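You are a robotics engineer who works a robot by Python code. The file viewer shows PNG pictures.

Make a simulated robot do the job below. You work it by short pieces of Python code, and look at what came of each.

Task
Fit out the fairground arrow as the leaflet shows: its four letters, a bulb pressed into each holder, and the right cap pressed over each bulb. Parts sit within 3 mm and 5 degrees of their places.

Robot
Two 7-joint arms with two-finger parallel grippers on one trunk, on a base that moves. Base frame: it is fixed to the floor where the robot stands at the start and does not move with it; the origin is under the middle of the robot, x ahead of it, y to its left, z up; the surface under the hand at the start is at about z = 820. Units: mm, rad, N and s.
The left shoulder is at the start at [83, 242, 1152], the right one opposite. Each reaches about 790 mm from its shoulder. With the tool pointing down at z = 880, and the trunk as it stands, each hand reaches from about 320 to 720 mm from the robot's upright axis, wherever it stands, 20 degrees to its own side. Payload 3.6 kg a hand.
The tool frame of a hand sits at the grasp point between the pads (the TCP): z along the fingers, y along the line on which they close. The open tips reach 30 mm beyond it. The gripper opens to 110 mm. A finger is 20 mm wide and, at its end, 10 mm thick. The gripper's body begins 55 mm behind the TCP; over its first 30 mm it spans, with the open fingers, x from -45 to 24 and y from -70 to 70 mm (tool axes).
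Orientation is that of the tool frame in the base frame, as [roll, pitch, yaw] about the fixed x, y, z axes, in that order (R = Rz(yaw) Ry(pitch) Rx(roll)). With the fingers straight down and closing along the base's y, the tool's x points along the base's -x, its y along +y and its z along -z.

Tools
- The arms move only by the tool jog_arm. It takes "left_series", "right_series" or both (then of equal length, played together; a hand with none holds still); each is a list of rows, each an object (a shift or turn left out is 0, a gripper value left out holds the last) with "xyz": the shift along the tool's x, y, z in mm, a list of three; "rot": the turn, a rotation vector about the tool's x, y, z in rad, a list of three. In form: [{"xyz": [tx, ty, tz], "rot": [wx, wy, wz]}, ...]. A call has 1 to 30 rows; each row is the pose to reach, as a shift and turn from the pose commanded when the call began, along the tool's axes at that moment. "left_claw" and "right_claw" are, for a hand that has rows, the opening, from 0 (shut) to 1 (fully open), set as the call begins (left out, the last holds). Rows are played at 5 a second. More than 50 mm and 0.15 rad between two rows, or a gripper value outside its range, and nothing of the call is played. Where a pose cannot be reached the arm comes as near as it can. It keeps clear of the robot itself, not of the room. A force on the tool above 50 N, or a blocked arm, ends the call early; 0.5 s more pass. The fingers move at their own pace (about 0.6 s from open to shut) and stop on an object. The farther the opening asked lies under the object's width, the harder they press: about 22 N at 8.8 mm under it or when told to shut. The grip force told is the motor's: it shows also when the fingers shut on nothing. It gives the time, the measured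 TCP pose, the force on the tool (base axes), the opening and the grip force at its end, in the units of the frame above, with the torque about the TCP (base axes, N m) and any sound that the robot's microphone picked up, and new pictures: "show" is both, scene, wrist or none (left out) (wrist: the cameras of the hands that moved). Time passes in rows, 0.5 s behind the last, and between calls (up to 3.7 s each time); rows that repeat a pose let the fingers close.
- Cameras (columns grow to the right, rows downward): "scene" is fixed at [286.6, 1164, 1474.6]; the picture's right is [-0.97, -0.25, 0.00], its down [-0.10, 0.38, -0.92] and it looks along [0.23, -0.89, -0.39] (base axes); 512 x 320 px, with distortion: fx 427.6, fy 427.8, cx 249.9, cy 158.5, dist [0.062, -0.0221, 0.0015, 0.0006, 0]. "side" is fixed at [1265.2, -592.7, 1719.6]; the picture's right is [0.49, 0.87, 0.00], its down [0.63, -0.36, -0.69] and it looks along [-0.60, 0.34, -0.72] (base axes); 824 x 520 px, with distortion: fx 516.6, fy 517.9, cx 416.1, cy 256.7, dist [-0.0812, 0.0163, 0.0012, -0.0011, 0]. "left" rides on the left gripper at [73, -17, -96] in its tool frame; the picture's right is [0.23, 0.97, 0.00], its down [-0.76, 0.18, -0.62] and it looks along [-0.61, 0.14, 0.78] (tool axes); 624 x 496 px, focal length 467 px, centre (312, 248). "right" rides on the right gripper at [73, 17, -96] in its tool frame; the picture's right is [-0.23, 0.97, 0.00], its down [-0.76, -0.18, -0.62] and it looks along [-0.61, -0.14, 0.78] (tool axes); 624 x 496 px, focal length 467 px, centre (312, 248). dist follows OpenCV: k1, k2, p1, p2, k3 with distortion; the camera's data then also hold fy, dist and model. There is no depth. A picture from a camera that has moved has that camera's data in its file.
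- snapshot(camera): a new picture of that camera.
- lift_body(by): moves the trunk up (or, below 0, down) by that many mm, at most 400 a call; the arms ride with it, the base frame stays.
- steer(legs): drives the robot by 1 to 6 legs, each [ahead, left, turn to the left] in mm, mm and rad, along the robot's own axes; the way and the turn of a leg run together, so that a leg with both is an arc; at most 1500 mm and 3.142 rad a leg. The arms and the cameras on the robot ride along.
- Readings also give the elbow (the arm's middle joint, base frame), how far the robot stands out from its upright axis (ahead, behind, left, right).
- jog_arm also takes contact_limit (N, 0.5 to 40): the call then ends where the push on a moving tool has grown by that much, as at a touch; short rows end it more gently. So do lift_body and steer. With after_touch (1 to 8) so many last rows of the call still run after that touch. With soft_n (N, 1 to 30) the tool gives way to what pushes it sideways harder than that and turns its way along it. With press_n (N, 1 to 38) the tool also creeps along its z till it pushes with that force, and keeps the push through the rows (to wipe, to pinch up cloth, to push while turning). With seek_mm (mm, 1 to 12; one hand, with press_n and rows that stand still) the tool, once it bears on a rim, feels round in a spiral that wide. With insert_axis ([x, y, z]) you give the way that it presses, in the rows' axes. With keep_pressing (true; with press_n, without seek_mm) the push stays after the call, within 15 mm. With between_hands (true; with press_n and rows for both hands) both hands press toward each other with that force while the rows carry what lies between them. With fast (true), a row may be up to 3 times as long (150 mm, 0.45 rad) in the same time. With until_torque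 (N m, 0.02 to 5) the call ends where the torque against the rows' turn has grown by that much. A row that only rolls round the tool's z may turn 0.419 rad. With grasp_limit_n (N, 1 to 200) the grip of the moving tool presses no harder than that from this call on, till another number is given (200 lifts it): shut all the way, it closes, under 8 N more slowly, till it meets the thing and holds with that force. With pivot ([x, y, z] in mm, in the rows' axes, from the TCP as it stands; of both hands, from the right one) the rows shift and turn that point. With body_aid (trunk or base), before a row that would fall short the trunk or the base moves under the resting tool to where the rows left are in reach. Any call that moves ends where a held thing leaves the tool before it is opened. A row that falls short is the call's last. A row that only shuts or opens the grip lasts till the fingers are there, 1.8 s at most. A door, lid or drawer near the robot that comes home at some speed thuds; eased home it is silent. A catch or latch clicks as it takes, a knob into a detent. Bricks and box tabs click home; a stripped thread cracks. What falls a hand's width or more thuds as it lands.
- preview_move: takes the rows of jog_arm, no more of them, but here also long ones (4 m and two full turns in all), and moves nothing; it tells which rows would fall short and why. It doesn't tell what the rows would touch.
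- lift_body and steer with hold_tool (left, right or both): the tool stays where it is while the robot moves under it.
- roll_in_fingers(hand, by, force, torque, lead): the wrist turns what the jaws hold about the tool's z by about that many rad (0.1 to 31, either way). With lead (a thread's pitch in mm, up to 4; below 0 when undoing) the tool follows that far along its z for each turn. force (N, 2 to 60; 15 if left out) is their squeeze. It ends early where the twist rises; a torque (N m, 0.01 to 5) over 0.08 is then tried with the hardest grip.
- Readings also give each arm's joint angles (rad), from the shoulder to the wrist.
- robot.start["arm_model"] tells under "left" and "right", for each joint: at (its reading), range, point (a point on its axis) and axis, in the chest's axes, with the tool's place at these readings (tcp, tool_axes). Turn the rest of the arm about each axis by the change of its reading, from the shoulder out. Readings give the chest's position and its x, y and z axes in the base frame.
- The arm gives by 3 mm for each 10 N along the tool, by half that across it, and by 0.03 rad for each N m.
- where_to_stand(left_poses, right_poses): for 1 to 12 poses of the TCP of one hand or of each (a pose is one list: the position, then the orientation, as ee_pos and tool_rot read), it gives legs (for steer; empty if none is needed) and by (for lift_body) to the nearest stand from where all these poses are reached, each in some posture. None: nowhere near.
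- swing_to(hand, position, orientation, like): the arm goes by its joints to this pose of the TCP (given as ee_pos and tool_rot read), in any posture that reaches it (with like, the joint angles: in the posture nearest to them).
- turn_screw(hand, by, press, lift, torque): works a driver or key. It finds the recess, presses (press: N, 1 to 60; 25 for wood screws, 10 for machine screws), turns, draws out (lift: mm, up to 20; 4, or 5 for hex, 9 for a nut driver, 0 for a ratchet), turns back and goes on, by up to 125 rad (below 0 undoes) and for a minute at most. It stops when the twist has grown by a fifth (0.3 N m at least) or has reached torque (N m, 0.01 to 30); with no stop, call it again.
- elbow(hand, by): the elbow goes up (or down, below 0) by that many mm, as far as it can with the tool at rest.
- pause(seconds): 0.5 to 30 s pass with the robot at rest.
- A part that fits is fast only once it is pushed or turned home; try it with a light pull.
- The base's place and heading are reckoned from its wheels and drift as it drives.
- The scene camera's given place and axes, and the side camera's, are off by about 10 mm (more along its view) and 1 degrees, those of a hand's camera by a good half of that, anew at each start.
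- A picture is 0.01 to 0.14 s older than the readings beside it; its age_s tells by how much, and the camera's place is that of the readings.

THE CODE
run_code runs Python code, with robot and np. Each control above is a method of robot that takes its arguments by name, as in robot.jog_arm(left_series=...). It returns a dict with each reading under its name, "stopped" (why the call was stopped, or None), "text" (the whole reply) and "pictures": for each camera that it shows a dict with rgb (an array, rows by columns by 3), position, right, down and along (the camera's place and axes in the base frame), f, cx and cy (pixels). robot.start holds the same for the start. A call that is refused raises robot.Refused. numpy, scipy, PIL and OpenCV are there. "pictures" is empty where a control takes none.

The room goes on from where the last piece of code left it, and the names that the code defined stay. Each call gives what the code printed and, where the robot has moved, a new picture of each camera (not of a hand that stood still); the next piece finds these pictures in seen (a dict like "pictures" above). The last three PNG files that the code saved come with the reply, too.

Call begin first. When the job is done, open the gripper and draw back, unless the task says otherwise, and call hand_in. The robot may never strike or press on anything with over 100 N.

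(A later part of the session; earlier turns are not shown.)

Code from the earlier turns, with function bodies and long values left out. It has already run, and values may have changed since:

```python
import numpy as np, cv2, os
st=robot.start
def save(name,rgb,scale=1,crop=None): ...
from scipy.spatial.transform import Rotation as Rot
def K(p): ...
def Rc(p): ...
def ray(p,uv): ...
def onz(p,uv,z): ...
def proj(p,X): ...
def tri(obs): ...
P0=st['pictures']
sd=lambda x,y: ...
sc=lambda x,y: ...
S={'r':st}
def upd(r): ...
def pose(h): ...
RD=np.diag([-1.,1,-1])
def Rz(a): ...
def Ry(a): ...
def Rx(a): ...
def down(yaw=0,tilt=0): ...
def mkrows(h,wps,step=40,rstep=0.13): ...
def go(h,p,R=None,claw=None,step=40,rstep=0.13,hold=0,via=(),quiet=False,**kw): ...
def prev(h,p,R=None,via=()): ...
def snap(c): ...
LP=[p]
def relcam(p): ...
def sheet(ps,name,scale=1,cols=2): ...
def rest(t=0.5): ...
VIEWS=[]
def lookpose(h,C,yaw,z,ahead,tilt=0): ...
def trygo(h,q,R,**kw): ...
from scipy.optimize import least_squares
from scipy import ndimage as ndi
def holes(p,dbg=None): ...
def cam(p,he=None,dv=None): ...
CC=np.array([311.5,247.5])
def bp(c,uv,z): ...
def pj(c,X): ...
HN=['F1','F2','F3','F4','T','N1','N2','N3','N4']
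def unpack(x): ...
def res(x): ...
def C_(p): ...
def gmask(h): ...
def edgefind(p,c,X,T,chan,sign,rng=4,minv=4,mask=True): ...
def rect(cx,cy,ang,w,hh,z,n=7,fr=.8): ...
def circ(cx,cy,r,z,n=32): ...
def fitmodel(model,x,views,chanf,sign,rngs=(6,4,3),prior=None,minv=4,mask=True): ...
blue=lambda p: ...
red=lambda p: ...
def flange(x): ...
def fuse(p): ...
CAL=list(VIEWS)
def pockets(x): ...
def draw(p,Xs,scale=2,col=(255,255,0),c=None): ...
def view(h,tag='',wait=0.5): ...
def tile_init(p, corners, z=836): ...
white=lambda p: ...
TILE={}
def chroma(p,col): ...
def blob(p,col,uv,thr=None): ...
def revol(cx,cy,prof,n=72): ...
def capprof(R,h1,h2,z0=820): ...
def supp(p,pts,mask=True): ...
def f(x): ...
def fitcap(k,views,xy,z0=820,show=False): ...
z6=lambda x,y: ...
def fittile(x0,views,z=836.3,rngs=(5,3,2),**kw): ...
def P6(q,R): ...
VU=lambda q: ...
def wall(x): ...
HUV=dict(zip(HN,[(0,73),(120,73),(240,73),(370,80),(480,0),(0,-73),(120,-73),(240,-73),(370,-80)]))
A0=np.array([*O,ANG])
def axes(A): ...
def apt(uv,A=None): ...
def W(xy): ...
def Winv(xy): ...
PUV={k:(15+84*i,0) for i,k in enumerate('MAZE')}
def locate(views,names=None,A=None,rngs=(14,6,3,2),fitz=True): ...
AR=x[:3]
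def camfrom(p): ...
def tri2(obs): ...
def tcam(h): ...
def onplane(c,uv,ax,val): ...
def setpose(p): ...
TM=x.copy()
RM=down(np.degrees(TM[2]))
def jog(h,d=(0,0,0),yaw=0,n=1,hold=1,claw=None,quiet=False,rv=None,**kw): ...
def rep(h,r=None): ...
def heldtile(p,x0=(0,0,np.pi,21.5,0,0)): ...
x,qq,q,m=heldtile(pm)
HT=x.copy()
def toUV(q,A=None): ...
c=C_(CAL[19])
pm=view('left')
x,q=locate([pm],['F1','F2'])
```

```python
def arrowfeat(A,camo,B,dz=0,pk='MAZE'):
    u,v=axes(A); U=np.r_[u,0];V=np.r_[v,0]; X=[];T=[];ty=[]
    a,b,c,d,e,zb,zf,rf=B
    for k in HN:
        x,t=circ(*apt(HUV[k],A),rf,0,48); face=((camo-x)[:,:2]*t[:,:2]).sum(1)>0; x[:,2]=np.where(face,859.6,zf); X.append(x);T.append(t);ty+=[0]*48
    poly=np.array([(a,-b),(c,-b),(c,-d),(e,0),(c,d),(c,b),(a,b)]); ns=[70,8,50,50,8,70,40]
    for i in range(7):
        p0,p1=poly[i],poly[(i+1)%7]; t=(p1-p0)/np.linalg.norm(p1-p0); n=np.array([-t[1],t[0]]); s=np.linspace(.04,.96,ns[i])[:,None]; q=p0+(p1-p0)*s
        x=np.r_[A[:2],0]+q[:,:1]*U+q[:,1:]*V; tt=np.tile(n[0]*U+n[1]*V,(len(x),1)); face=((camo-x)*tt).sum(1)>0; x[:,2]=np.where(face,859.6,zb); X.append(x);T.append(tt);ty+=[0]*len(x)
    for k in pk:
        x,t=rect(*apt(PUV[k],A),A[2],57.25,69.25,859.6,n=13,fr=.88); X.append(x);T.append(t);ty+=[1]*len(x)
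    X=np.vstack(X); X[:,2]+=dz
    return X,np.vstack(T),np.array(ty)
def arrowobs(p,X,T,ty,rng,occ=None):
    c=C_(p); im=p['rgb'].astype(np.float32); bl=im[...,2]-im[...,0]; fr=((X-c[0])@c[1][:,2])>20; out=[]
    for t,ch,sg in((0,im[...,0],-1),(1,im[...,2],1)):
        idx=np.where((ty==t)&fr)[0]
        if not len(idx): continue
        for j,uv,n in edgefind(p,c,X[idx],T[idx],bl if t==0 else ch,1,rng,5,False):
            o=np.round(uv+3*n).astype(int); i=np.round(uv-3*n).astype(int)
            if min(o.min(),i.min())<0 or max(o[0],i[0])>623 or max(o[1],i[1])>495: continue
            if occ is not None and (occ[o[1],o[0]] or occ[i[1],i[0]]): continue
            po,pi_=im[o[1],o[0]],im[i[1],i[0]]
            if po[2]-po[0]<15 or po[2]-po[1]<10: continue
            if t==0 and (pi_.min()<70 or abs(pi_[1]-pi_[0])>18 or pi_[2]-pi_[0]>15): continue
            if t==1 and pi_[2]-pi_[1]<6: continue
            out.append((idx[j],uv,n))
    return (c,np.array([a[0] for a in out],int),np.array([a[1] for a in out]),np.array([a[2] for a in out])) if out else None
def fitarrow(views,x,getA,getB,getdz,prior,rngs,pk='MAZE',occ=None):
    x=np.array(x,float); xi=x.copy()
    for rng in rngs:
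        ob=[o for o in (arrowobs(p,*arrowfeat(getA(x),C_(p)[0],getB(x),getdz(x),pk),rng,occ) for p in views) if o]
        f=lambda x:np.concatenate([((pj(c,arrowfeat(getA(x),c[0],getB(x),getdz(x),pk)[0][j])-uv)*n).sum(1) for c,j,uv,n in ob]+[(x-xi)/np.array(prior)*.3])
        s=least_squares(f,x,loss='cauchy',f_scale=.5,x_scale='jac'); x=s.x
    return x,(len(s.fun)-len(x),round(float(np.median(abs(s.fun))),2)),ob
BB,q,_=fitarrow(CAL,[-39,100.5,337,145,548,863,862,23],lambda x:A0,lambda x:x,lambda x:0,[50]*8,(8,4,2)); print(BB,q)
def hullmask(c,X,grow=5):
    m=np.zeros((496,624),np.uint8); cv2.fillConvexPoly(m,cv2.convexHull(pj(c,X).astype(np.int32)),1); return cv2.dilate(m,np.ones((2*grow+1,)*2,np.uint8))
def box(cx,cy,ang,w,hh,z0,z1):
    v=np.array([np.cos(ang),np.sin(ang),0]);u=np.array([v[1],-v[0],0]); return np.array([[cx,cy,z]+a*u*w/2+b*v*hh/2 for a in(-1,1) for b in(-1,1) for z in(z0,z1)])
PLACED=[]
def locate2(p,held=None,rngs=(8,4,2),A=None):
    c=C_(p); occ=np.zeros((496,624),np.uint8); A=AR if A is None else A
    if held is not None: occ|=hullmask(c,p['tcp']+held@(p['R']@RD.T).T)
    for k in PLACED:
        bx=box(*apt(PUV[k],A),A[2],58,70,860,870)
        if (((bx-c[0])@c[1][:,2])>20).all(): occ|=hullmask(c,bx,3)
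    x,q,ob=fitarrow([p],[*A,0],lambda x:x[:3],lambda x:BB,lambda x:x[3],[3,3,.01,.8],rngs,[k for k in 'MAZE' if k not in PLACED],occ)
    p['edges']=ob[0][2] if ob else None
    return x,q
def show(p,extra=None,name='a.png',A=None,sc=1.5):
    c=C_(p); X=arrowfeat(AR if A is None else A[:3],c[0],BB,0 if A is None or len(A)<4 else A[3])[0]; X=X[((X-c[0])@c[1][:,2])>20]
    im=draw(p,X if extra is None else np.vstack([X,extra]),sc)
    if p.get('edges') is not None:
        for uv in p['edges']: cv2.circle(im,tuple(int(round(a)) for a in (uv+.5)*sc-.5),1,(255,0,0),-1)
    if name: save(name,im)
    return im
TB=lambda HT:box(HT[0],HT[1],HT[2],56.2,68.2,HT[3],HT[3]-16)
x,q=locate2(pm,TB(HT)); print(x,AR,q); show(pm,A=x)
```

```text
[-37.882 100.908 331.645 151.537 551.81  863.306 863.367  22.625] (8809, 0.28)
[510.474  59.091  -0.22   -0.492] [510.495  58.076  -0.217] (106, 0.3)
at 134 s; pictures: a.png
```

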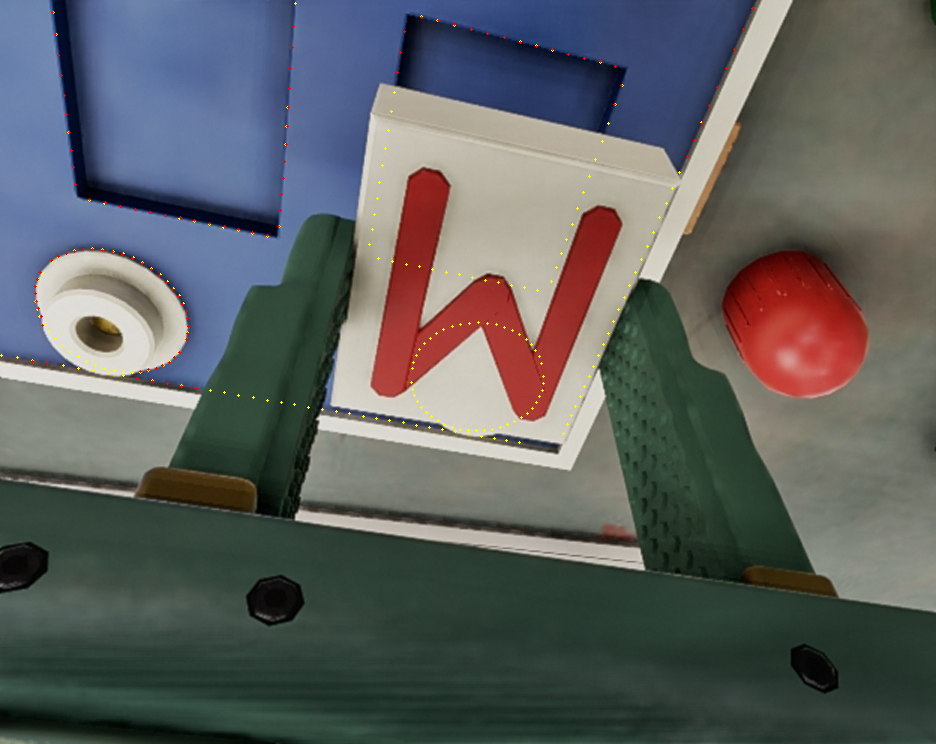

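```python
def arrowfeat(A,camo,B,dz=0,pk='MAZE'):
    u,v=axes(A); U=np.r_[u,0];V=np.r_[v,0]; X=[];T=[];ty=[]
    a,b,c,d,e,zb,zf,rf=B
    for k in HN:
        x,t=circ(*apt(HUV[k],A),rf,zf,48); X.append(x);T.append(t);ty+=[0]*48
    poly=np.array([(a,-b),(c,-b),(c,-d),(e,0),(c,d),(c,b),(a,b)]); ns=[70,8,50,50,8,70,40]
    for i in range(7):
        p0,p1=poly[i],poly[(i+1)%7]; t=(p1-p0)/np.linalg.norm(p1-p0); n=np.array([-t[1],t[0]]); s=np.linspace(.04,.96,ns[i])[:,None]; q=p0+(p1-p0)*s
        x=np.r_[A[:2],zb]+q[:,:1]*U+q[:,1:]*V; tt=np.tile(n[0]*U+n[1]*V,(len(x),1)); X.append(x);T.append(tt);ty+=[0]*len(x)
    for k in pk:
        x,t=rect(*apt(PUV[k],A),A[2],57.25,69.25,859.6,n=13,fr=.88); X.append(x);T.append(t);ty+=[1]*len(x)
    X=np.vstack(X); X[:,2]+=dz
    return X,np.vstack(T),np.array(ty)
def arrowobs(p,X,T,ty,rng,occ=None):
    c=C_(p); im=p['rgb'].astype(np.float32); fr=((X-c[0])@c[1][:,2])>20; out=[]
    for t,ch,sg in((0,im[...,:2].mean(2),-1),(1,im[...,1:].mean(2),1)):
        idx=np.where((ty==t)&fr)[0]
        if not len(idx): continue
        for j,uv,n in edgefind(p,c,X[idx],T[idx],ch,sg,rng,12 if t==0 else 4,False):
            o=np.round(uv+3*n).astype(int); i=np.round(uv-2.5*n).astype(int)
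            if min(o.min(),i.min())<0 or max(o[0],i[0])>623 or max(o[1],i[1])>495: continue
            if occ is not None and (occ[o[1],o[0]] or occ[i[1],i[0]]): continue
            po,pi_=im[o[1],o[0]],im[i[1],i[0]]
            if po[2]-po[0]<10 or po[2]-po[1]<8: continue
            if t==0 and (pi_.min()<100 or abs(pi_[1]-pi_[0])>18 or pi_[2]-pi_[0]>20): continue
            if t==1 and pi_[2]-pi_[1]<6: continue
            out.append((idx[j],uv,n))
    return (c,np.array([a[0] for a in out],int),np.array([a[1] for a in out]),np.array([a[2] for a in out])) if out else None
BB,q,_=fitarrow(CAL,BB,lambda x:A0,lambda x:x,lambda x:0,[50]*8,(8,4,2)); print(BB,q)
x,q=locate2(pm,TB(HT)); print(x,q)
def tile_err(p,k,HT,x):
    "shift and turn that bring the held tile over pocket k; and height of its underside over the board"
    M=p['R']@RD.T; c=p['tcp']+M@np.array([HT[0],HT[1],HT[3]-16]); a=np.arctan2(M[1,0],M[0,0])+HT[2]
    da=(x[2]-a+np.pi/2)%np.pi-np.pi/2
    return apt(PUV[k],x[:3])-c[:2],np.degrees(da),c[2]-(859.7+x[3])
d,da,hz=tile_err(pm,'M',HT,x); print(d,da,hz)
jog('left',[*d,5-hz],da,n=4,hold=2)
pm=view('left'); HT2=heldtile(pm); print(HT2[:2]); x,q=locate2(pm,TB(HT)); print(x,q,tile_err(pm,'M',HT,x)); _=show(pm,A=x)
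```

```text
[-37.724 100.702 331.747 151.196 551.743 862.687 861.948  23.046] (8796, 0.19)
[510.457  59.114  -0.22   -0.53 ] (93, 0.13)
[0.278 1.66 ] -0.336367050874298 52.332206782663434
l pos [505.6  44.9 902.5] yaw -12.6 z [0.004 0.004] F [-0.01, 0.59, -1.0] T [-0.03, 0.05, 0.01] w 55.0 gf 21.9 
(array([ -0.279,  -0.091,   0.004, -21.348,  -0.   ,   0.011]), (51, 0.21))
[509.277  59.256  -0.217   0.501] (98, 0.2) (array([ 0.726, -0.417]), np.float64(0.23167819595354633), np.float64(4.7335247102605535))
at 136 s; pictures: scene, left, side, a.png
```

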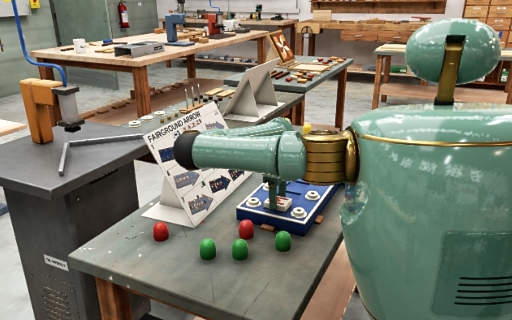

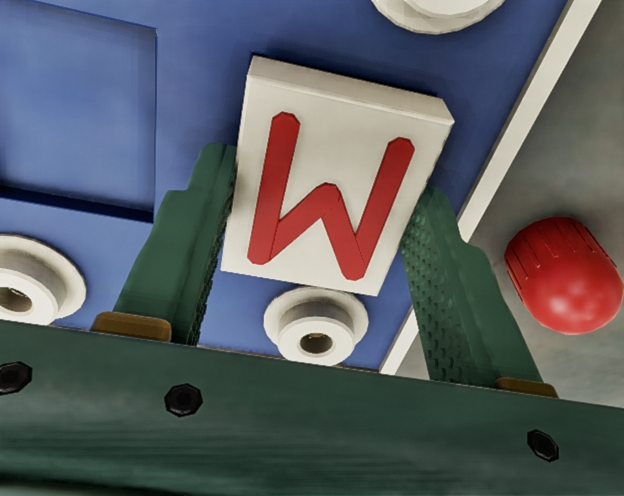

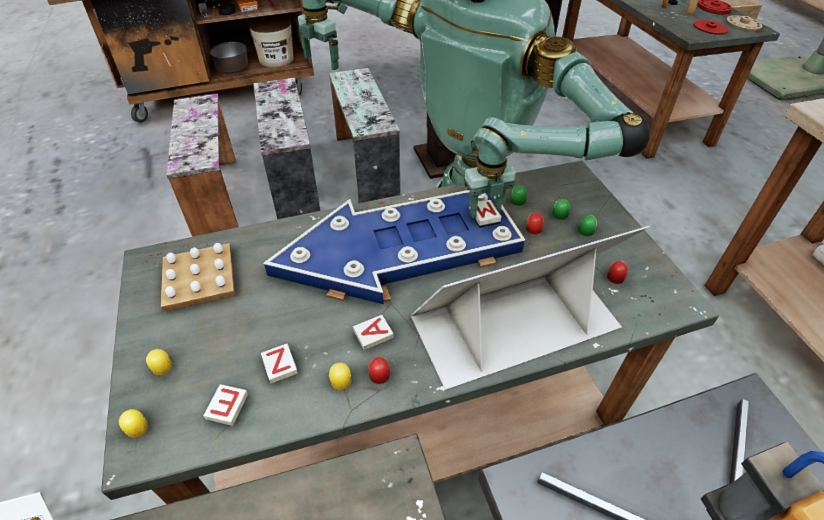

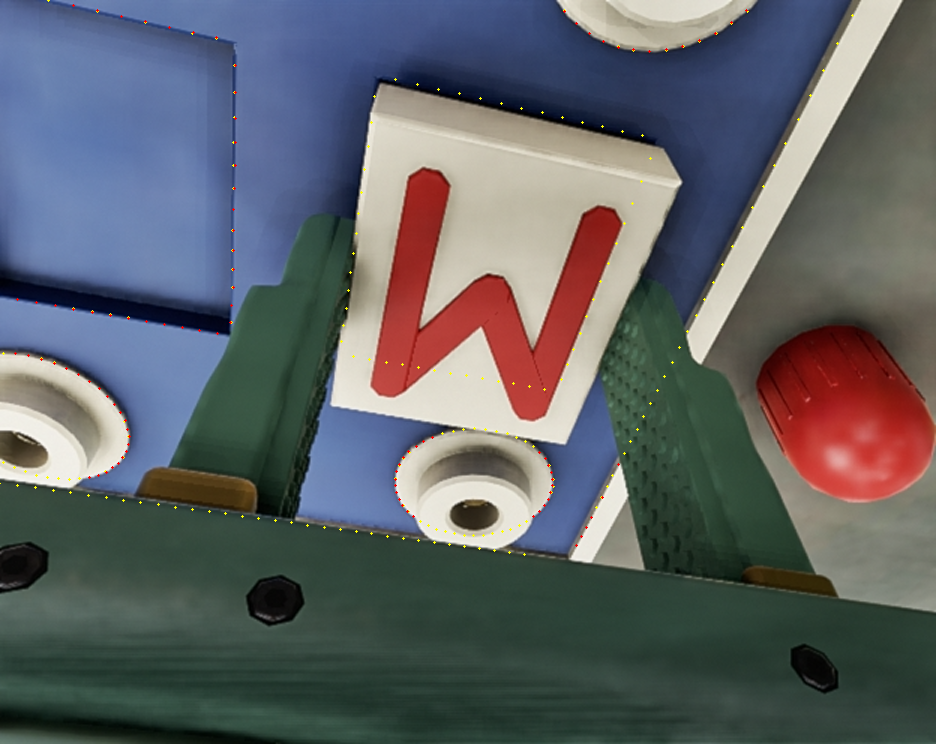

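```python
d,da,hz=tile_err(pm,'M',HT,x)
jog('left',[d[0]-.2,d[1],2.5-hz],da*.7,n=1,hold=2)
pm=view('left'); x,q=locate2(pm,TB(HT)); d,da,hz=tile_err(pm,'M',HT,x); print(x,q,d,da,hz)
if np.linalg.norm(d)>.45:
    jog('left',[d[0]*.8,d[1]*.8,0],0,hold=2); pm=view('left'); x,q=locate2(pm,TB(HT)); d,da,hz=tile_err(pm,'M',HT,x); print(x,q,d,da,hz)
jog('left',[0,0,-hz-9],n=12,hold=0,contact_limit=4)
pm=view('left'); rep('left'); x,q=locate2(pm,TB(HT)); print(tile_err(pm,'M',HT,x))
```

```text
l pos [506.4  44.1 900.6] yaw -12.6 z [0.004 0.004] F [-0.02, -0.34, -0.4] T [-0.02, 0.01, 0.02] w 55.0 gf 22.5 
[509.486  58.869  -0.218   0.228] (97, 0.21) [0.606 0.023] 0.22068362003383282 3.2147819851630857
l pos [507.4  43.2 899.7] yaw -12.6 z [0.004 0.004] F [-0.43, -0.28, -0.8] T [0.01, -0.01, -0.04] w 55.0 gf 22.5 
[509.362  58.103  -0.217   0.027] (95, 0.2) [-0.484  0.131] 0.2220920199075384 2.6350267903357008
l pos [508.6  44.  891.1] yaw -12.6 z [0.003 0.002] F [0.1, 0.6, 1.8] T [-0.05, -0.01, 0.0] w 55.0 gf 21.6 STOP stopped in row 11 (left hand): the force on the tool changed by as much as was asked; the commanded pose now lies on the row's line, as far along as t
l pos [508.6  44.  891.1] yaw -12.6 z [0.003 0.002] F [-0.09, 0.41, 1.67] T [0.0, 0.01, 0.01] w 55.0 gf 21.5 
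(array([-0.643, -0.044]), np.float64(0.2168944431383583), np.float64(-6.215879567279103))
at 142 s; pictures: scene, left, side
```

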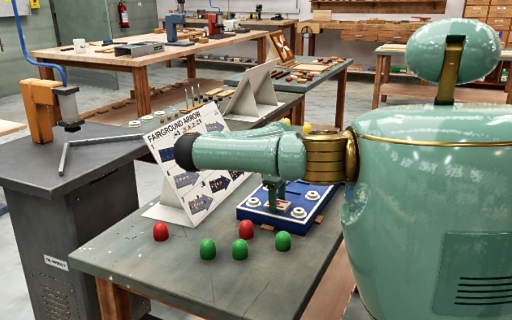

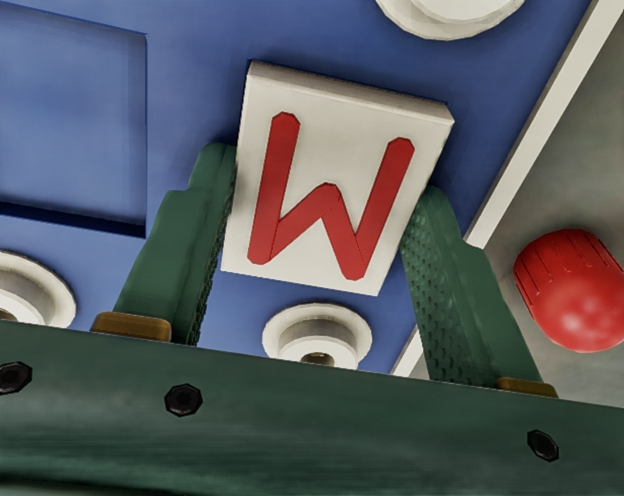

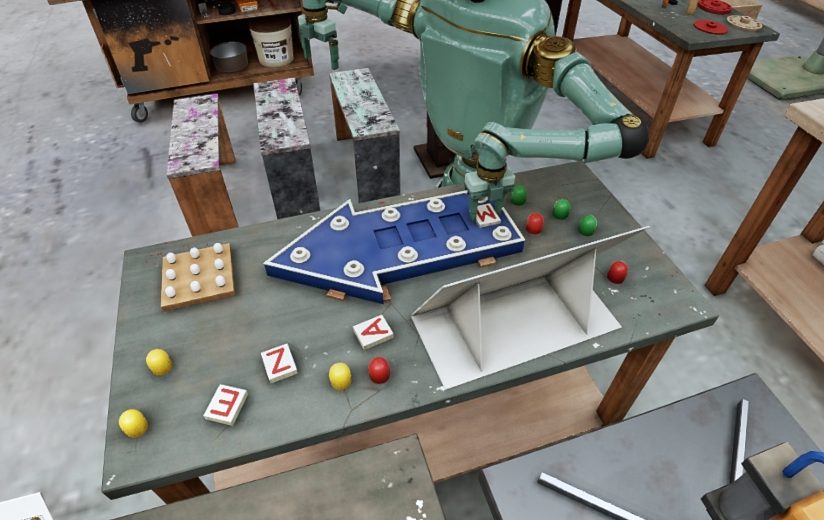

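```python
jog('left',[0,0,-4],n=8,hold=0,contact_limit=9)
pm=view('left'); rep('left'); x,q=locate2(pm,TB(HT)); print(tile_err(pm,'M',HT,x), heldtile(pm)[:2])
jog('left',[0,0,0.5],claw=0.62,hold=3)
jog('left',[0,0,60],n=3)
PLACED.append('M')
def checktile(k,ps):
    out=[]
    for p in ps:
        x,q=locate2(p); t,qq=fitmodel(lambda y:rect(*y[:3],56.2,68.2,y[3],n=11),[*apt(PUV[k],x[:3]),x[2],869.5],[p],white,-1,(4,3,2),mask=False)
        print(k,'offset uv',(toUV(t[:2],x[:3])[0]-PUV[k]).round(2),'turn %.2f'%np.degrees(t[2]-x[2]),'top over board %.2f'%(t[3]-859.7-x[3]),q,qq)
pm=view('left'); checktile('M',[pm])
```

```text
l pos [508.8  44.3 891.1] yaw -12.5 z [0.    0.001] F [-1.7, -1.7, 1.6] T [-0.01, 0.03, 0.09] w 55.0 gf 22.5 STOP stopped in row 8 (left hand): the force on the tool changed by as much as was asked; the commanded pose now lies on the row's line, as far along as th
l pos [508.8  44.3 891.1] yaw -12.5 z [0.    0.001] F [-1.87, -2.15, 0.92] T [-0.06, 0.05, 0.07] w 55.0 gf 22.2 
(array([-0.723, -0.202]), np.float64(-0.01014975070736799), np.float64(-6.089481577844822)) (array([ -0.846,  -0.149,   0.001, -21.13 ,   0.001,  -0.   ]), (51, 0.09))
l pos [507.8  44.3 891.2] yaw -12.5 z [0.    0.001] F [-0.11, 0.06, -0.04] T [0.03, 0.03, -0.01] w 68.2 gf 0.0 
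l pos [508.1  44.3 951.3] yaw -12.5 z [-0.    -0.002] F [0.4, -0.2, -0.3] T [0.02, 0.0, 0.01] w 68.2 gf 0.1 
M offset uv [-0.18  0.31] turn 0.06 top over board 10.31 (143, 0.11) (44, 0.09)
at 147 s; pictures: scene, left, side
```

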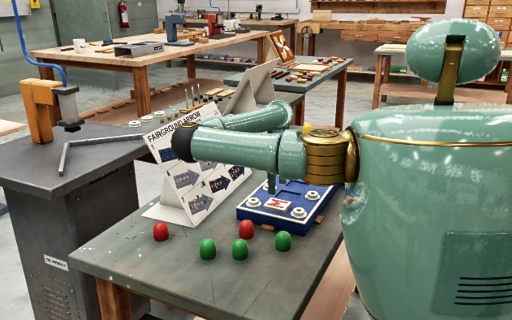

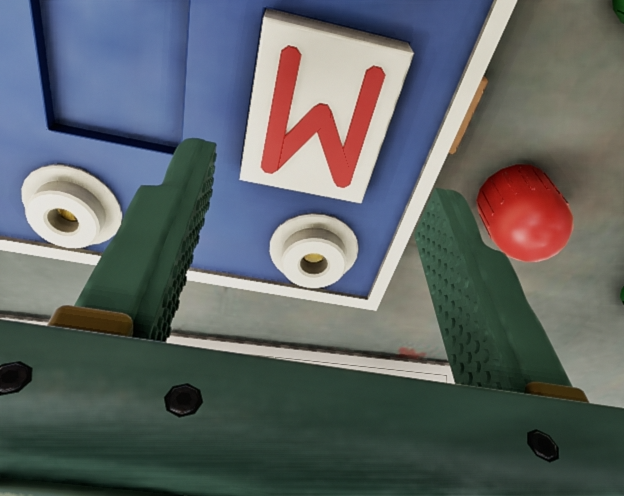

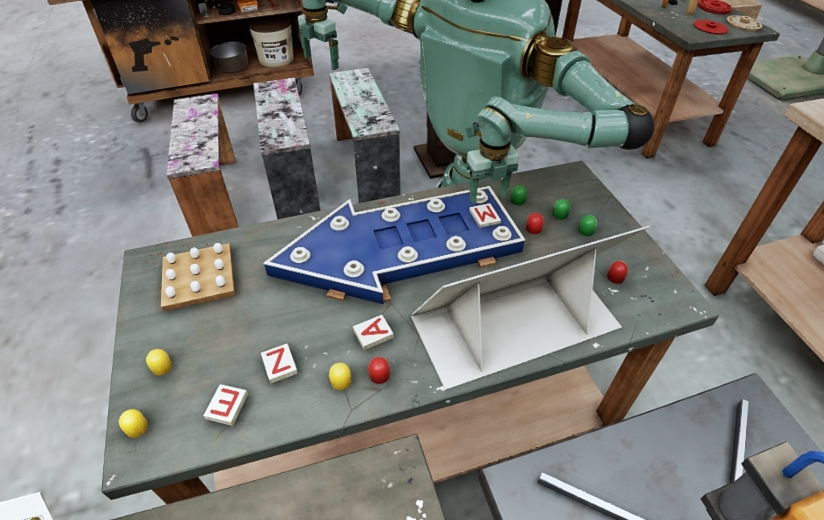

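```python
for p in VIEWS[-4:]:
    x,q=locate2(p,TB(HT) if p['w']<60 else None); c=C_(p); g=p['rgb'][...,2].astype(float)
    zs=np.arange(-10,3,.5); prof=[]
    for z in zs:
        uv=pj(c,[[*apt((99+t,34.62),x[:3]),859.6+x[3]+z] for t in np.linspace(-22,0,12)]); prof.append(ndi.map_coordinates(g,uv.T[::-1],order=1).mean())
    print(dict(zip(zs.tolist(),np.round(prof).astype(int).tolist())))
save('a.png',VIEWS[-2]['rgb'],6,(0,170,200,270))
```

```text
{-10.0: 81, -9.5: 73, -9.0: 67, -8.5: 64, -8.0: 62, -7.5: 60, -7.0: 50, -6.5: 33, -6.0: 26, -5.5: 26, -5.0: 28, -4.5: 29, -4.0: 30, -3.5: 32, -3.0: 34, -2.5: 35, -2.0: 37, -1.5: 40, -1.0: 44, -0.5: 61, 0.0: 106, 0.5: 148, 1.0: 175, 1.5: 184, 2.0: 181, 2.5: 181}
{-10.0: 85, -9.5: 76, -9.0: 68, -8.5: 65, -8.0: 63, -7.5: 60, -7.0: 50, -6.5: 30, -6.0: 24, -5.5: 25, -5.0: 26, -4.5: 28, -4.0: 29, -3.5: 30, -3.0: 32, -2.5: 34, -2.0: 36, -1.5: 38, -1.0: 42, -0.5: 57, 0.0: 99, 0.5: 149, 1.0: 176, 1.5: 179, 2.0: 176, 2.5: 176}
{-10.0: 90, -9.5: 80, -9.0: 73, -8.5: 69, -8.0: 67, -7.5: 66, -7.0: 57, -6.5: 36, -6.0: 29, -5.5: 29, -5.0: 31, -4.5: 32, -4.0: 33, -3.5: 34, -3.0: 36, -2.5: 38, -2.0: 40, -1.5: 42, -1.0: 45, -0.5: 62, 0.0: 109, 0.5: 157, 1.0: 186, 1.5: 192, 2.0: 189, 2.5: 189}
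{-10.0: 69, -9.5: 67, -9.0: 66, -8.5: 64, -8.0: 63, -7.5: 55, -7.0: 43, -6.5: 32, -6.0: 27, -5.5: 26, -5.0: 27, -4.5: 28, -4.0: 29, -3.5: 30, -3.0: 31, -2.5: 32, -2.0: 33, -1.5: 37, -1.0: 52, -0.5: 79, 0.0: 114, 0.5: 145, 1.0: 167, 1.5: 176, 2.0: 176, 2.5: 175}
at 147 s; pictures: a.png
```

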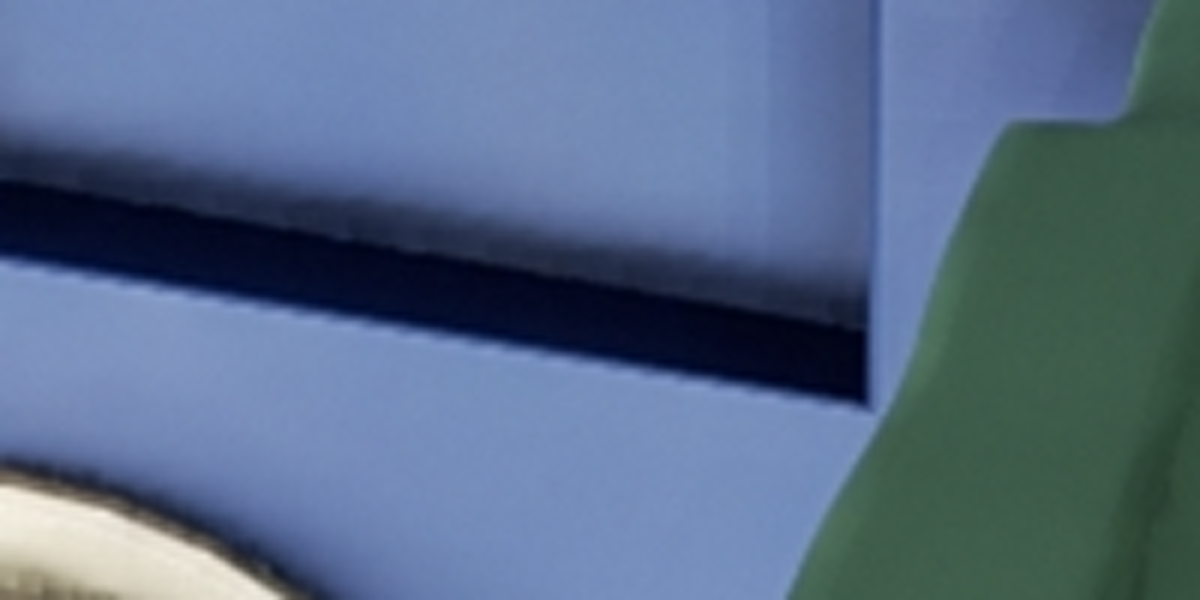

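```python
def drive(x,y,hd,turnfirst=True):
    "go to a stand given in first-stand coordinates"
    bx,by,bh=S['r']['robot x, y, heading']; t=W((x,y)); th=np.radians(hd)+AR[2]-A0[2]
    hh=th if turnfirst else bh; d=t-[bx,by]; leg=[float(d[0]*np.cos(hh)+d[1]*np.sin(hh)),float(-d[0]*np.sin(hh)+d[1]*np.cos(hh)),0]
    turn=[0,0,float(th-bh)]; legs=[turn,leg] if turnfirst else [leg,turn]
    legs=[l for l in legs if abs(l[0])+abs(l[1])>1 or abs(l[2])>.005]
    r=upd(robot.steer(legs=legs)); print('base',r['robot x, y, heading'],r['stopped']); rep('left'); rep('right'); return r
go('left',[500,60,1060],down(-45),claw=1)
drive(-15,-263,40)
```

```text
l pos [ 500.3   59.7 1059.8] yaw -44.9 z [-0.004  0.005] F [-0.3, -0.9, 0.1] T [0.02, 0.05, 0.04] w 109.6 gf 0.1 
base [-28.2, -265.5, 0.655] None
l pos [ 106.6  197.4 1061.5] yaw 63.5 z [-0.004 -0.002] F [0.1, 0.0, 0.8] T [0.01, 0.02, -0.04] w 109.6 gf 0.1 
r pos [ 466.4 -365.6 1062.7] yaw 37.6 z [ 0.003 -0.004] F [-0.6, -0.2, -0.6] T [0.04, -0.01, 0.0] w 109.8 gf 0.1
at 158 s; pictures: scene, right, left, side
```

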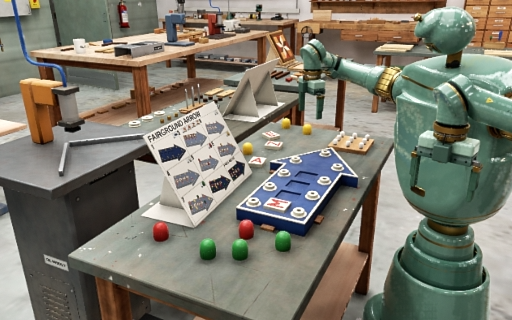

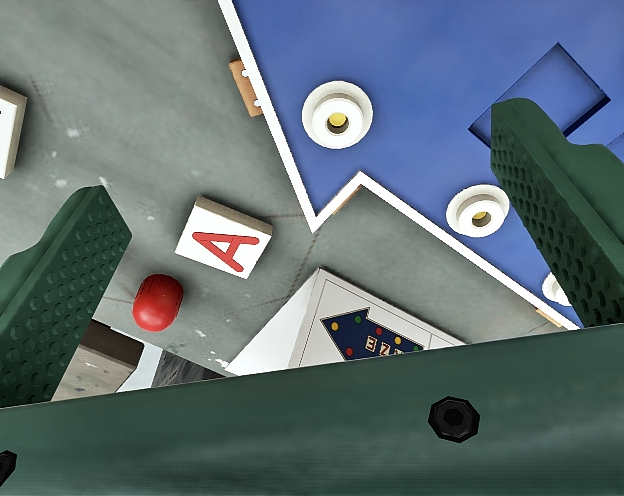

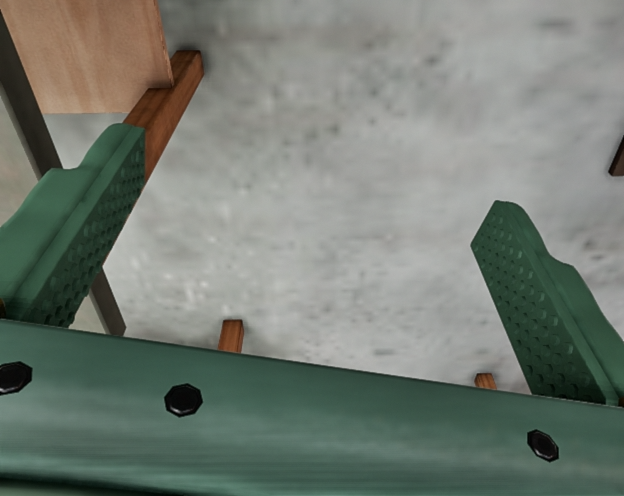

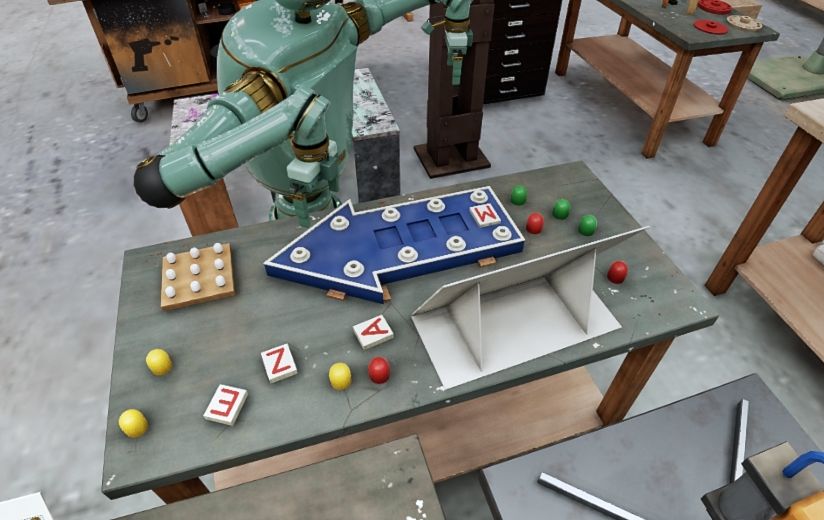

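```python
def reloc(h):
    global AR
    p=view(h); 
    x,q=locate([p],rngs=(25,14,6,3)); x2,q2=locate2(p,A=x[:3]); print('reloc',x,q,x2,q2,'shift',x2[:3]-AR); AR=x2[:3].copy(); return p
p=reloc('right'); _=show(p)
print('leaflet bottom right',Winv(bp(C_(p),[(319,268)],822)[0]))
un=lambda x,y,s=2.4:(623-(x/s-.3),495-(130+y/s-.3))
print('top right',tri2([(camfrom(LP[2]),un(1195,152)),((P0['side']['position']+np.array([-15,15,0]),np.array([[0,0,0],[0,0,0],ray(P0['side'],sd(778,321))]).T),CC)]))
TA=np.r_[W(TILE['A']),TILE['A'][2]+AR[2]-A0[2]]; ya=np.degrees(TA[2])+180; print(TA,ya)
prev('right',[*TA[:2],858],down(ya),via=[([600,-400,980],down(ya)),([*TA[:2],900],down(ya))])
prev('right',[*apt(PUV['A']),890],down(168),via=[([600,-400,980],down(ya)),([500,-200,960],down(130))])
```

```text
reloc [510.576  54.616  -0.22   -0.629] (105, 0.12) [510.243  54.359  -0.219  -0.23 ] (226, 0.13) shift [-0.252 -3.716 -0.002]
leaflet bottom right [ 666.416 -253.785]
top right [ 797.341 -268.286 1085.376]
[ 663.305 -355.714   -1.609] 87.83926897517087
every row is in reach
right hand would fall short: row 15, 16 (row 15: joint 1, 2 at its end (1 is at the shoulder); short by 12.0 mm and 0.035 rad; another posture of the arm reaches the last pose; with body_aid the robot looks for a place from which the rows are in reach)
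at 158 s; pictures: scene, side, a.png
```

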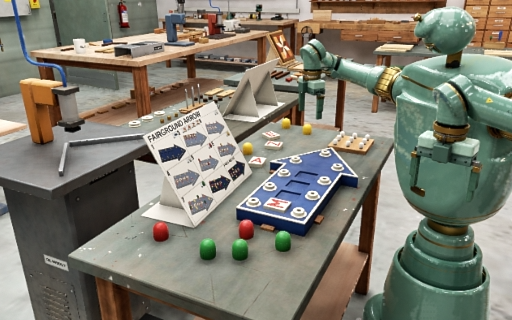

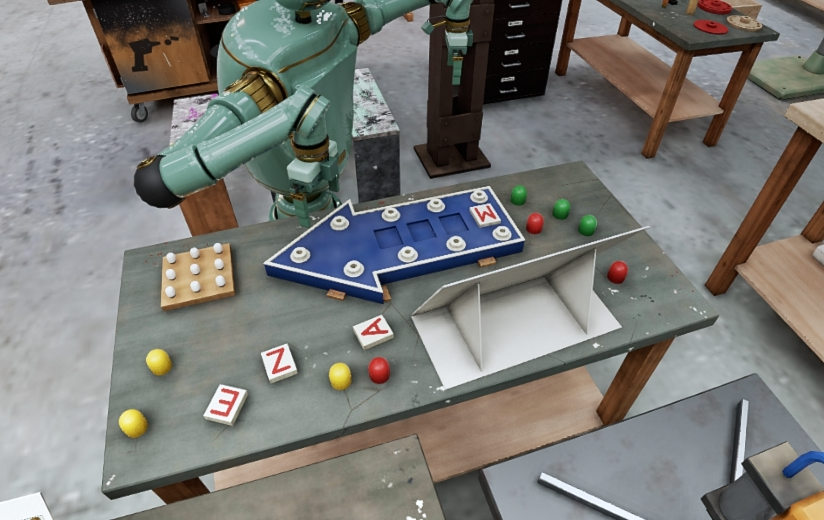

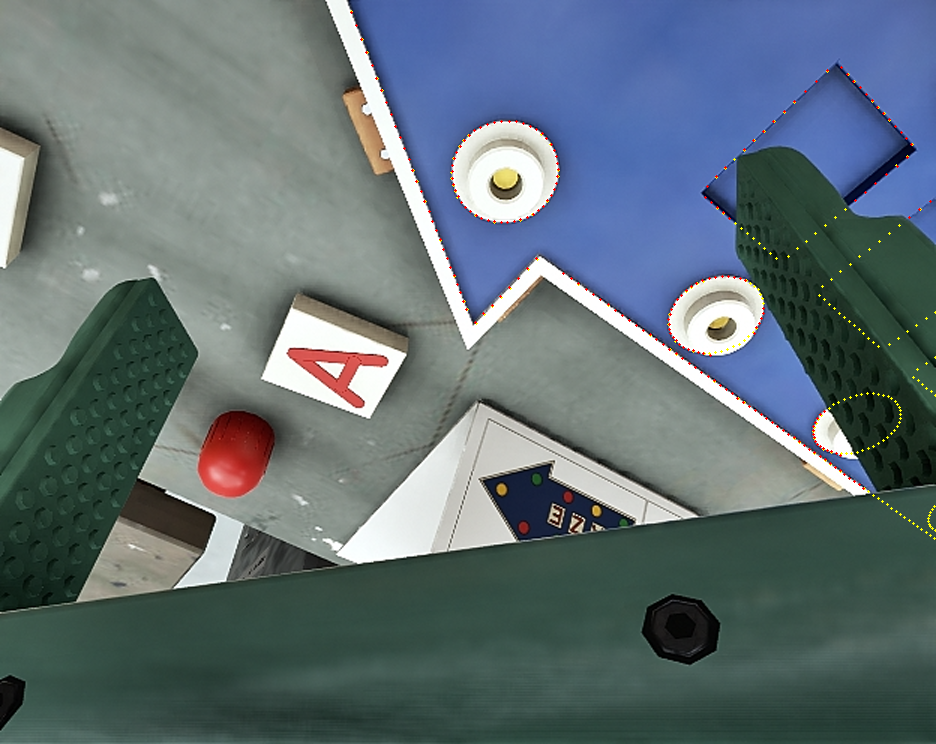

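```python
def joints(h): print(h,'q',S['r'][h+'_joint angles'],'elbow',S['r'][h+'_elbow'],'chest',S['r']['chest position'])
def yawof(h):
    R=pose(h)[1]; return np.degrees(np.arctan2(-R[0,1],R[1,1]))
def hover_tile(h,T,yaw,via=()):
    go(h,[*T[:2],885],down(yaw),claw=0.72,via=list(via)+[([*T[:2],925],down(yaw))],step=30,hold=1)
    p=view(h); x,q=fittile(T,[p],rngs=(14,8,4,2),mask=False); print('tile',x,np.degrees(x[2]),q,'tcp',p['tcp'])
    save('a.png',draw(p,rect(*x,56.2,68.2,836.3)[0],1.5)); return p,x
joints('right')
pa,TA=hover_tile('right',TA,ya,via=[([600,-420,990],down(ya))]); joints('right')
prev('right',[*apt(PUV['A']),890],down(168),via=[([620,-380,960],down(ya)),([500,-200,960],down(130))])
```

```text
right q [-0.862, 1.59, 1.461, 2.295, 2.761, -2.389, 1.688] elbow [400.5, -630.8, 1162.2] chest [24.8, -225.5, 1148.8]
r pos [ 661.8 -354.9  883.8] yaw 87.9 z [-0.002  0.004] F [0.5, 0.2, 0.0] T [0.02, 0.0, 0.0] w 79.2 gf 0.0 
tile [ 662.582 -355.987   -1.612] -92.36456106030734 (44, 0.23) tcp [ 662.026 -355.242  884.302]
right q [-0.941, 2.011, 0.677, 1.473, 2.201, -1.319, -0.311] elbow [466.4, -534.6, 1192.6] chest [24.5, -226.1, 1151.9]
right hand would fall short: row 11, 12 (row 11: joint 1, 2 at its end (1 is at the shoulder); short by 10.0 mm and 0.035 rad; another posture of the arm reaches the last pose; with body_aid the robot looks for a place from which the rows are in reach)
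at 162 s; pictures: scene, right, side, a.png
```

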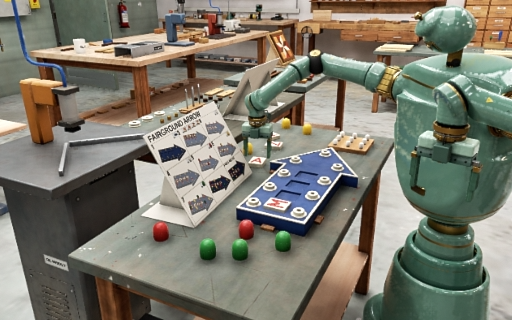

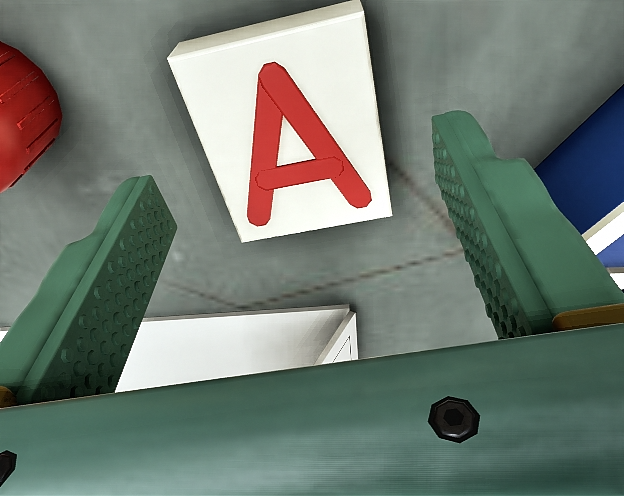

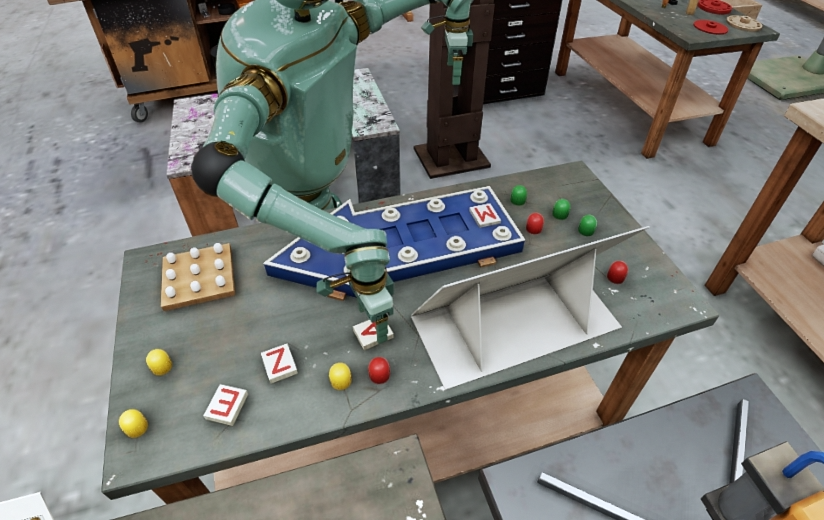

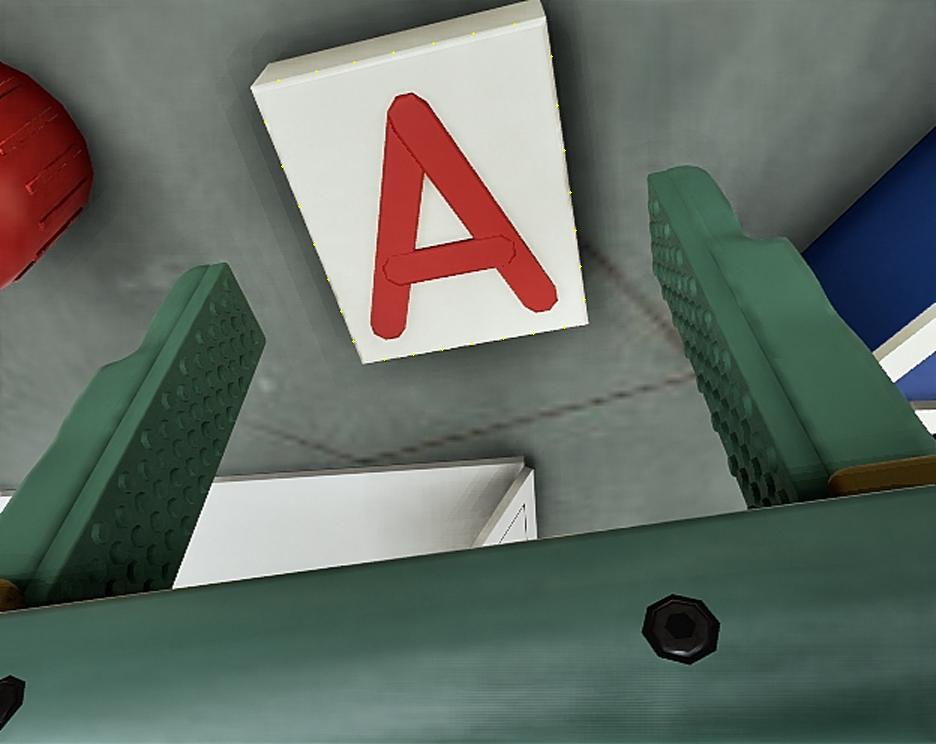

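```python
go('right',[480,-500,1080],down(50),via=[([655,-365,930],down(ya)),([600,-420,1000],down(ya))]); joints('right')
AM=st['arm_model']
def fk(h,q,r=None):
    r=r or S['r']; m=AM[h]; R=np.eye(3); t=np.zeros(3); pts=[]
    for i in range(7):
        a=np.array(m['axis'][i]);p=np.array(m['point'][i]); pts.append(R@p+t); Q=Rot.from_rotvec(a*(q[i]-m['at'][i])).as_matrix(); t=t+R@(p-Q@p); R=R@Q
    Cm=np.array(r['chest axes']).T; c=np.array(r['chest position'])
    return c+Cm@(R@np.array(m['tcp'])+t), Cm@R@np.array(m['tool_axes']).T, c+np.array(pts)@Cm.T
print(fk('right',S['r']['right_joint angles']))
def ik(h,p,R,q0):
    lo,hi=np.array(AM[h]['range']).T; q0=np.clip(q0,lo+.01,hi-.01)
    def f(q):
        a,b,_=fk(h,q); return np.r_[a-p,300*Rot.from_matrix(b@R.T).as_rotvec(),2*(q-q0)]
    s=least_squares(f,q0,bounds=(lo,hi)); return s.x,np.linalg.norm(s.fun[:6])
for nm,p_,R_ in [('here',[480,-500,1080],down(50)),('A',[662,-356,858],down(88)),('pocketA',[*apt(PUV['A']),890],down(168)),('E',[*W(TILE['E']),858],down(-42)),('pocketE',[*apt(PUV['E']),890],down(-12))]:
    q,e=ik('right',np.array(p_),R_,np.array([1.9,1.1,-1.4,2.0,2.5,-2,1.5])); print(nm,q.round(2),round(e,2),fk('right',q)[2][3].round())
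```

```text
r pos [ 478.8 -500.1 1082.1] yaw 49.9 z [ 0.001 -0.002] F [-0.7, -0.5, -0.2] T [-0.04, -0.01, 0.04] w 79.2 gf 0.1 
right q [0.838, 2.377, -0.712, 2.169, 2.616, -1.581, 0.255] elbow [240.8, -655.0, 1325.8] chest [24.9, -225.4, 1147.8]
(array([ 479.301, -501.095, 1082.654]), array([[-0.645, -0.764,  0.003],
       [-0.764,  0.645,  0.001],
       [-0.002, -0.001, -1.   ]]), array([[ 145.81 , -351.149, 1144.409],
       [ 187.354, -405.109, 1144.409],
       [ 194.4  , -481.394, 1198.123],
       [ 239.368, -654.914, 1326.324],
       [ 328.22 , -617.344, 1319.673],
       [ 478.874, -501.353, 1272.656],
       [ 478.972, -501.255, 1217.692]]))
here [ 1.77  1.94 -1.12  2.17  2.86 -2.55  1.09] 0.03 [ 301. -697. 1156.]
A [ 1.45  1.24 -1.47  1.46  1.98 -1.64 -0.16] 0.05 [ 460. -555. 1108.]
pocketA [ 1.42  0.48 -1.27  1.52  1.97 -2.08 -0.6 ] 0.06 [ 479. -331. 1056.]
E [ 1.52  1.55 -1.75  0.87  2.28 -1.49  1.1 ] 0.05 [ 404. -631. 1131.]
pocketE [ 1.63  1.02 -1.65  2.15  1.95 -1.75  2.54] 0.03 [ 488. -491. 1118.]
at 166 s; pictures: scene, right, side
```

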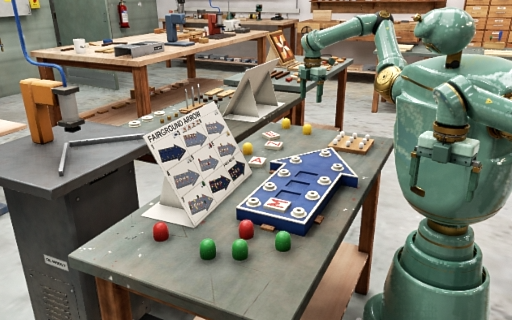

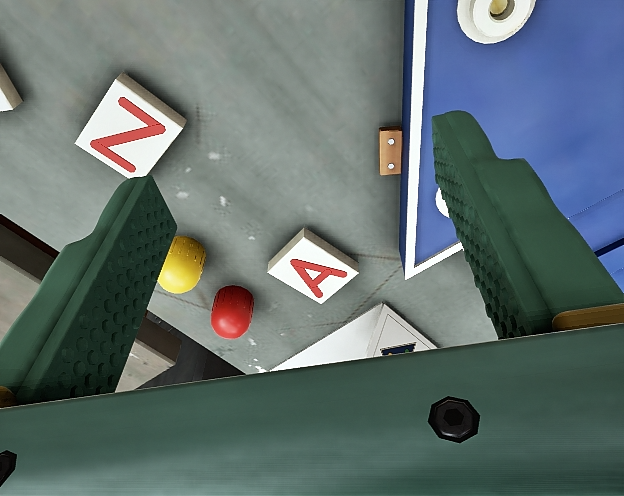

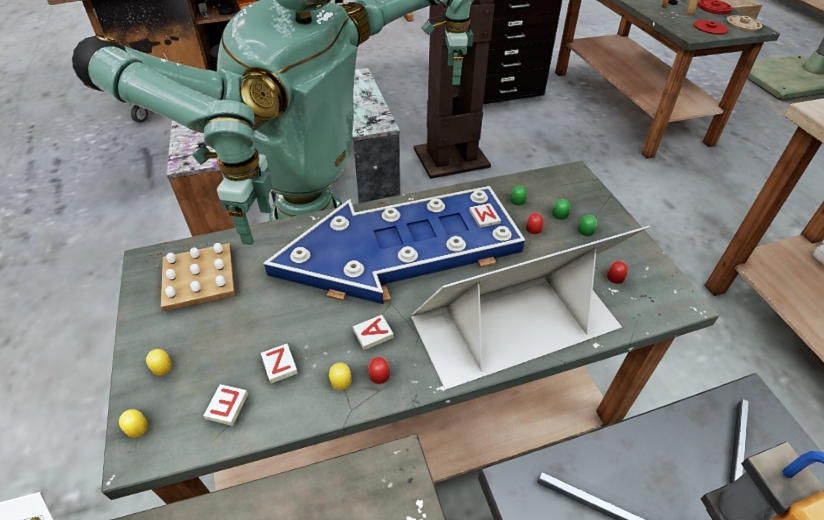

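```python
q,e=ik('right',np.array([530,-420,1020.]),down(80),np.array([1.7,1.5,-1.3,2.0,2.4,-2,0.3])); print(q,e)
q0=np.array(S['r']['right_joint angles']); print(np.array([fk('right',q0+(q-q0)*t)[0] for t in np.linspace(0,1,6)]).round())
r=upd(robot.swing_to(hand='right',position=[530,-420,1020],orientation=P6([0,0,0],down(80))[3:],like=q.tolist())); rep('right'); joints('right')
prev('right',[*apt(PUV['A']),890],down(168),via=[([*TA[:2],925],down(ya)),([*TA[:2],858],down(ya)),([620,-380,960],down(ya)),([500,-200,960],down(130))])
```

```text
[ 1.673  1.682 -1.268  2.102  2.461 -2.187  0.462] 0.010140009558991197
[[ 479. -501. 1083.]
 [ 480. -502. 1059.]
 [ 486. -493. 1038.]
 [ 497. -474. 1023.]
 [ 512. -449. 1016.]
 [ 530. -420. 1020.]]
r pos [ 529.5 -419.  1021. ] yaw 79.9 z [-0.001 -0.003] F [0.5, 0.0, -0.1] T [-0.01, 0.0, -0.02] w 79.2 gf 0.0 
right q [1.545, 1.686, -1.148, 2.103, 2.457, -2.169, 0.454] elbow [373.4, -657.1, 1156.3] chest [24.5, -225.7, 1147.6]
every row is in reach
at 167 s; pictures: scene, right, side
```

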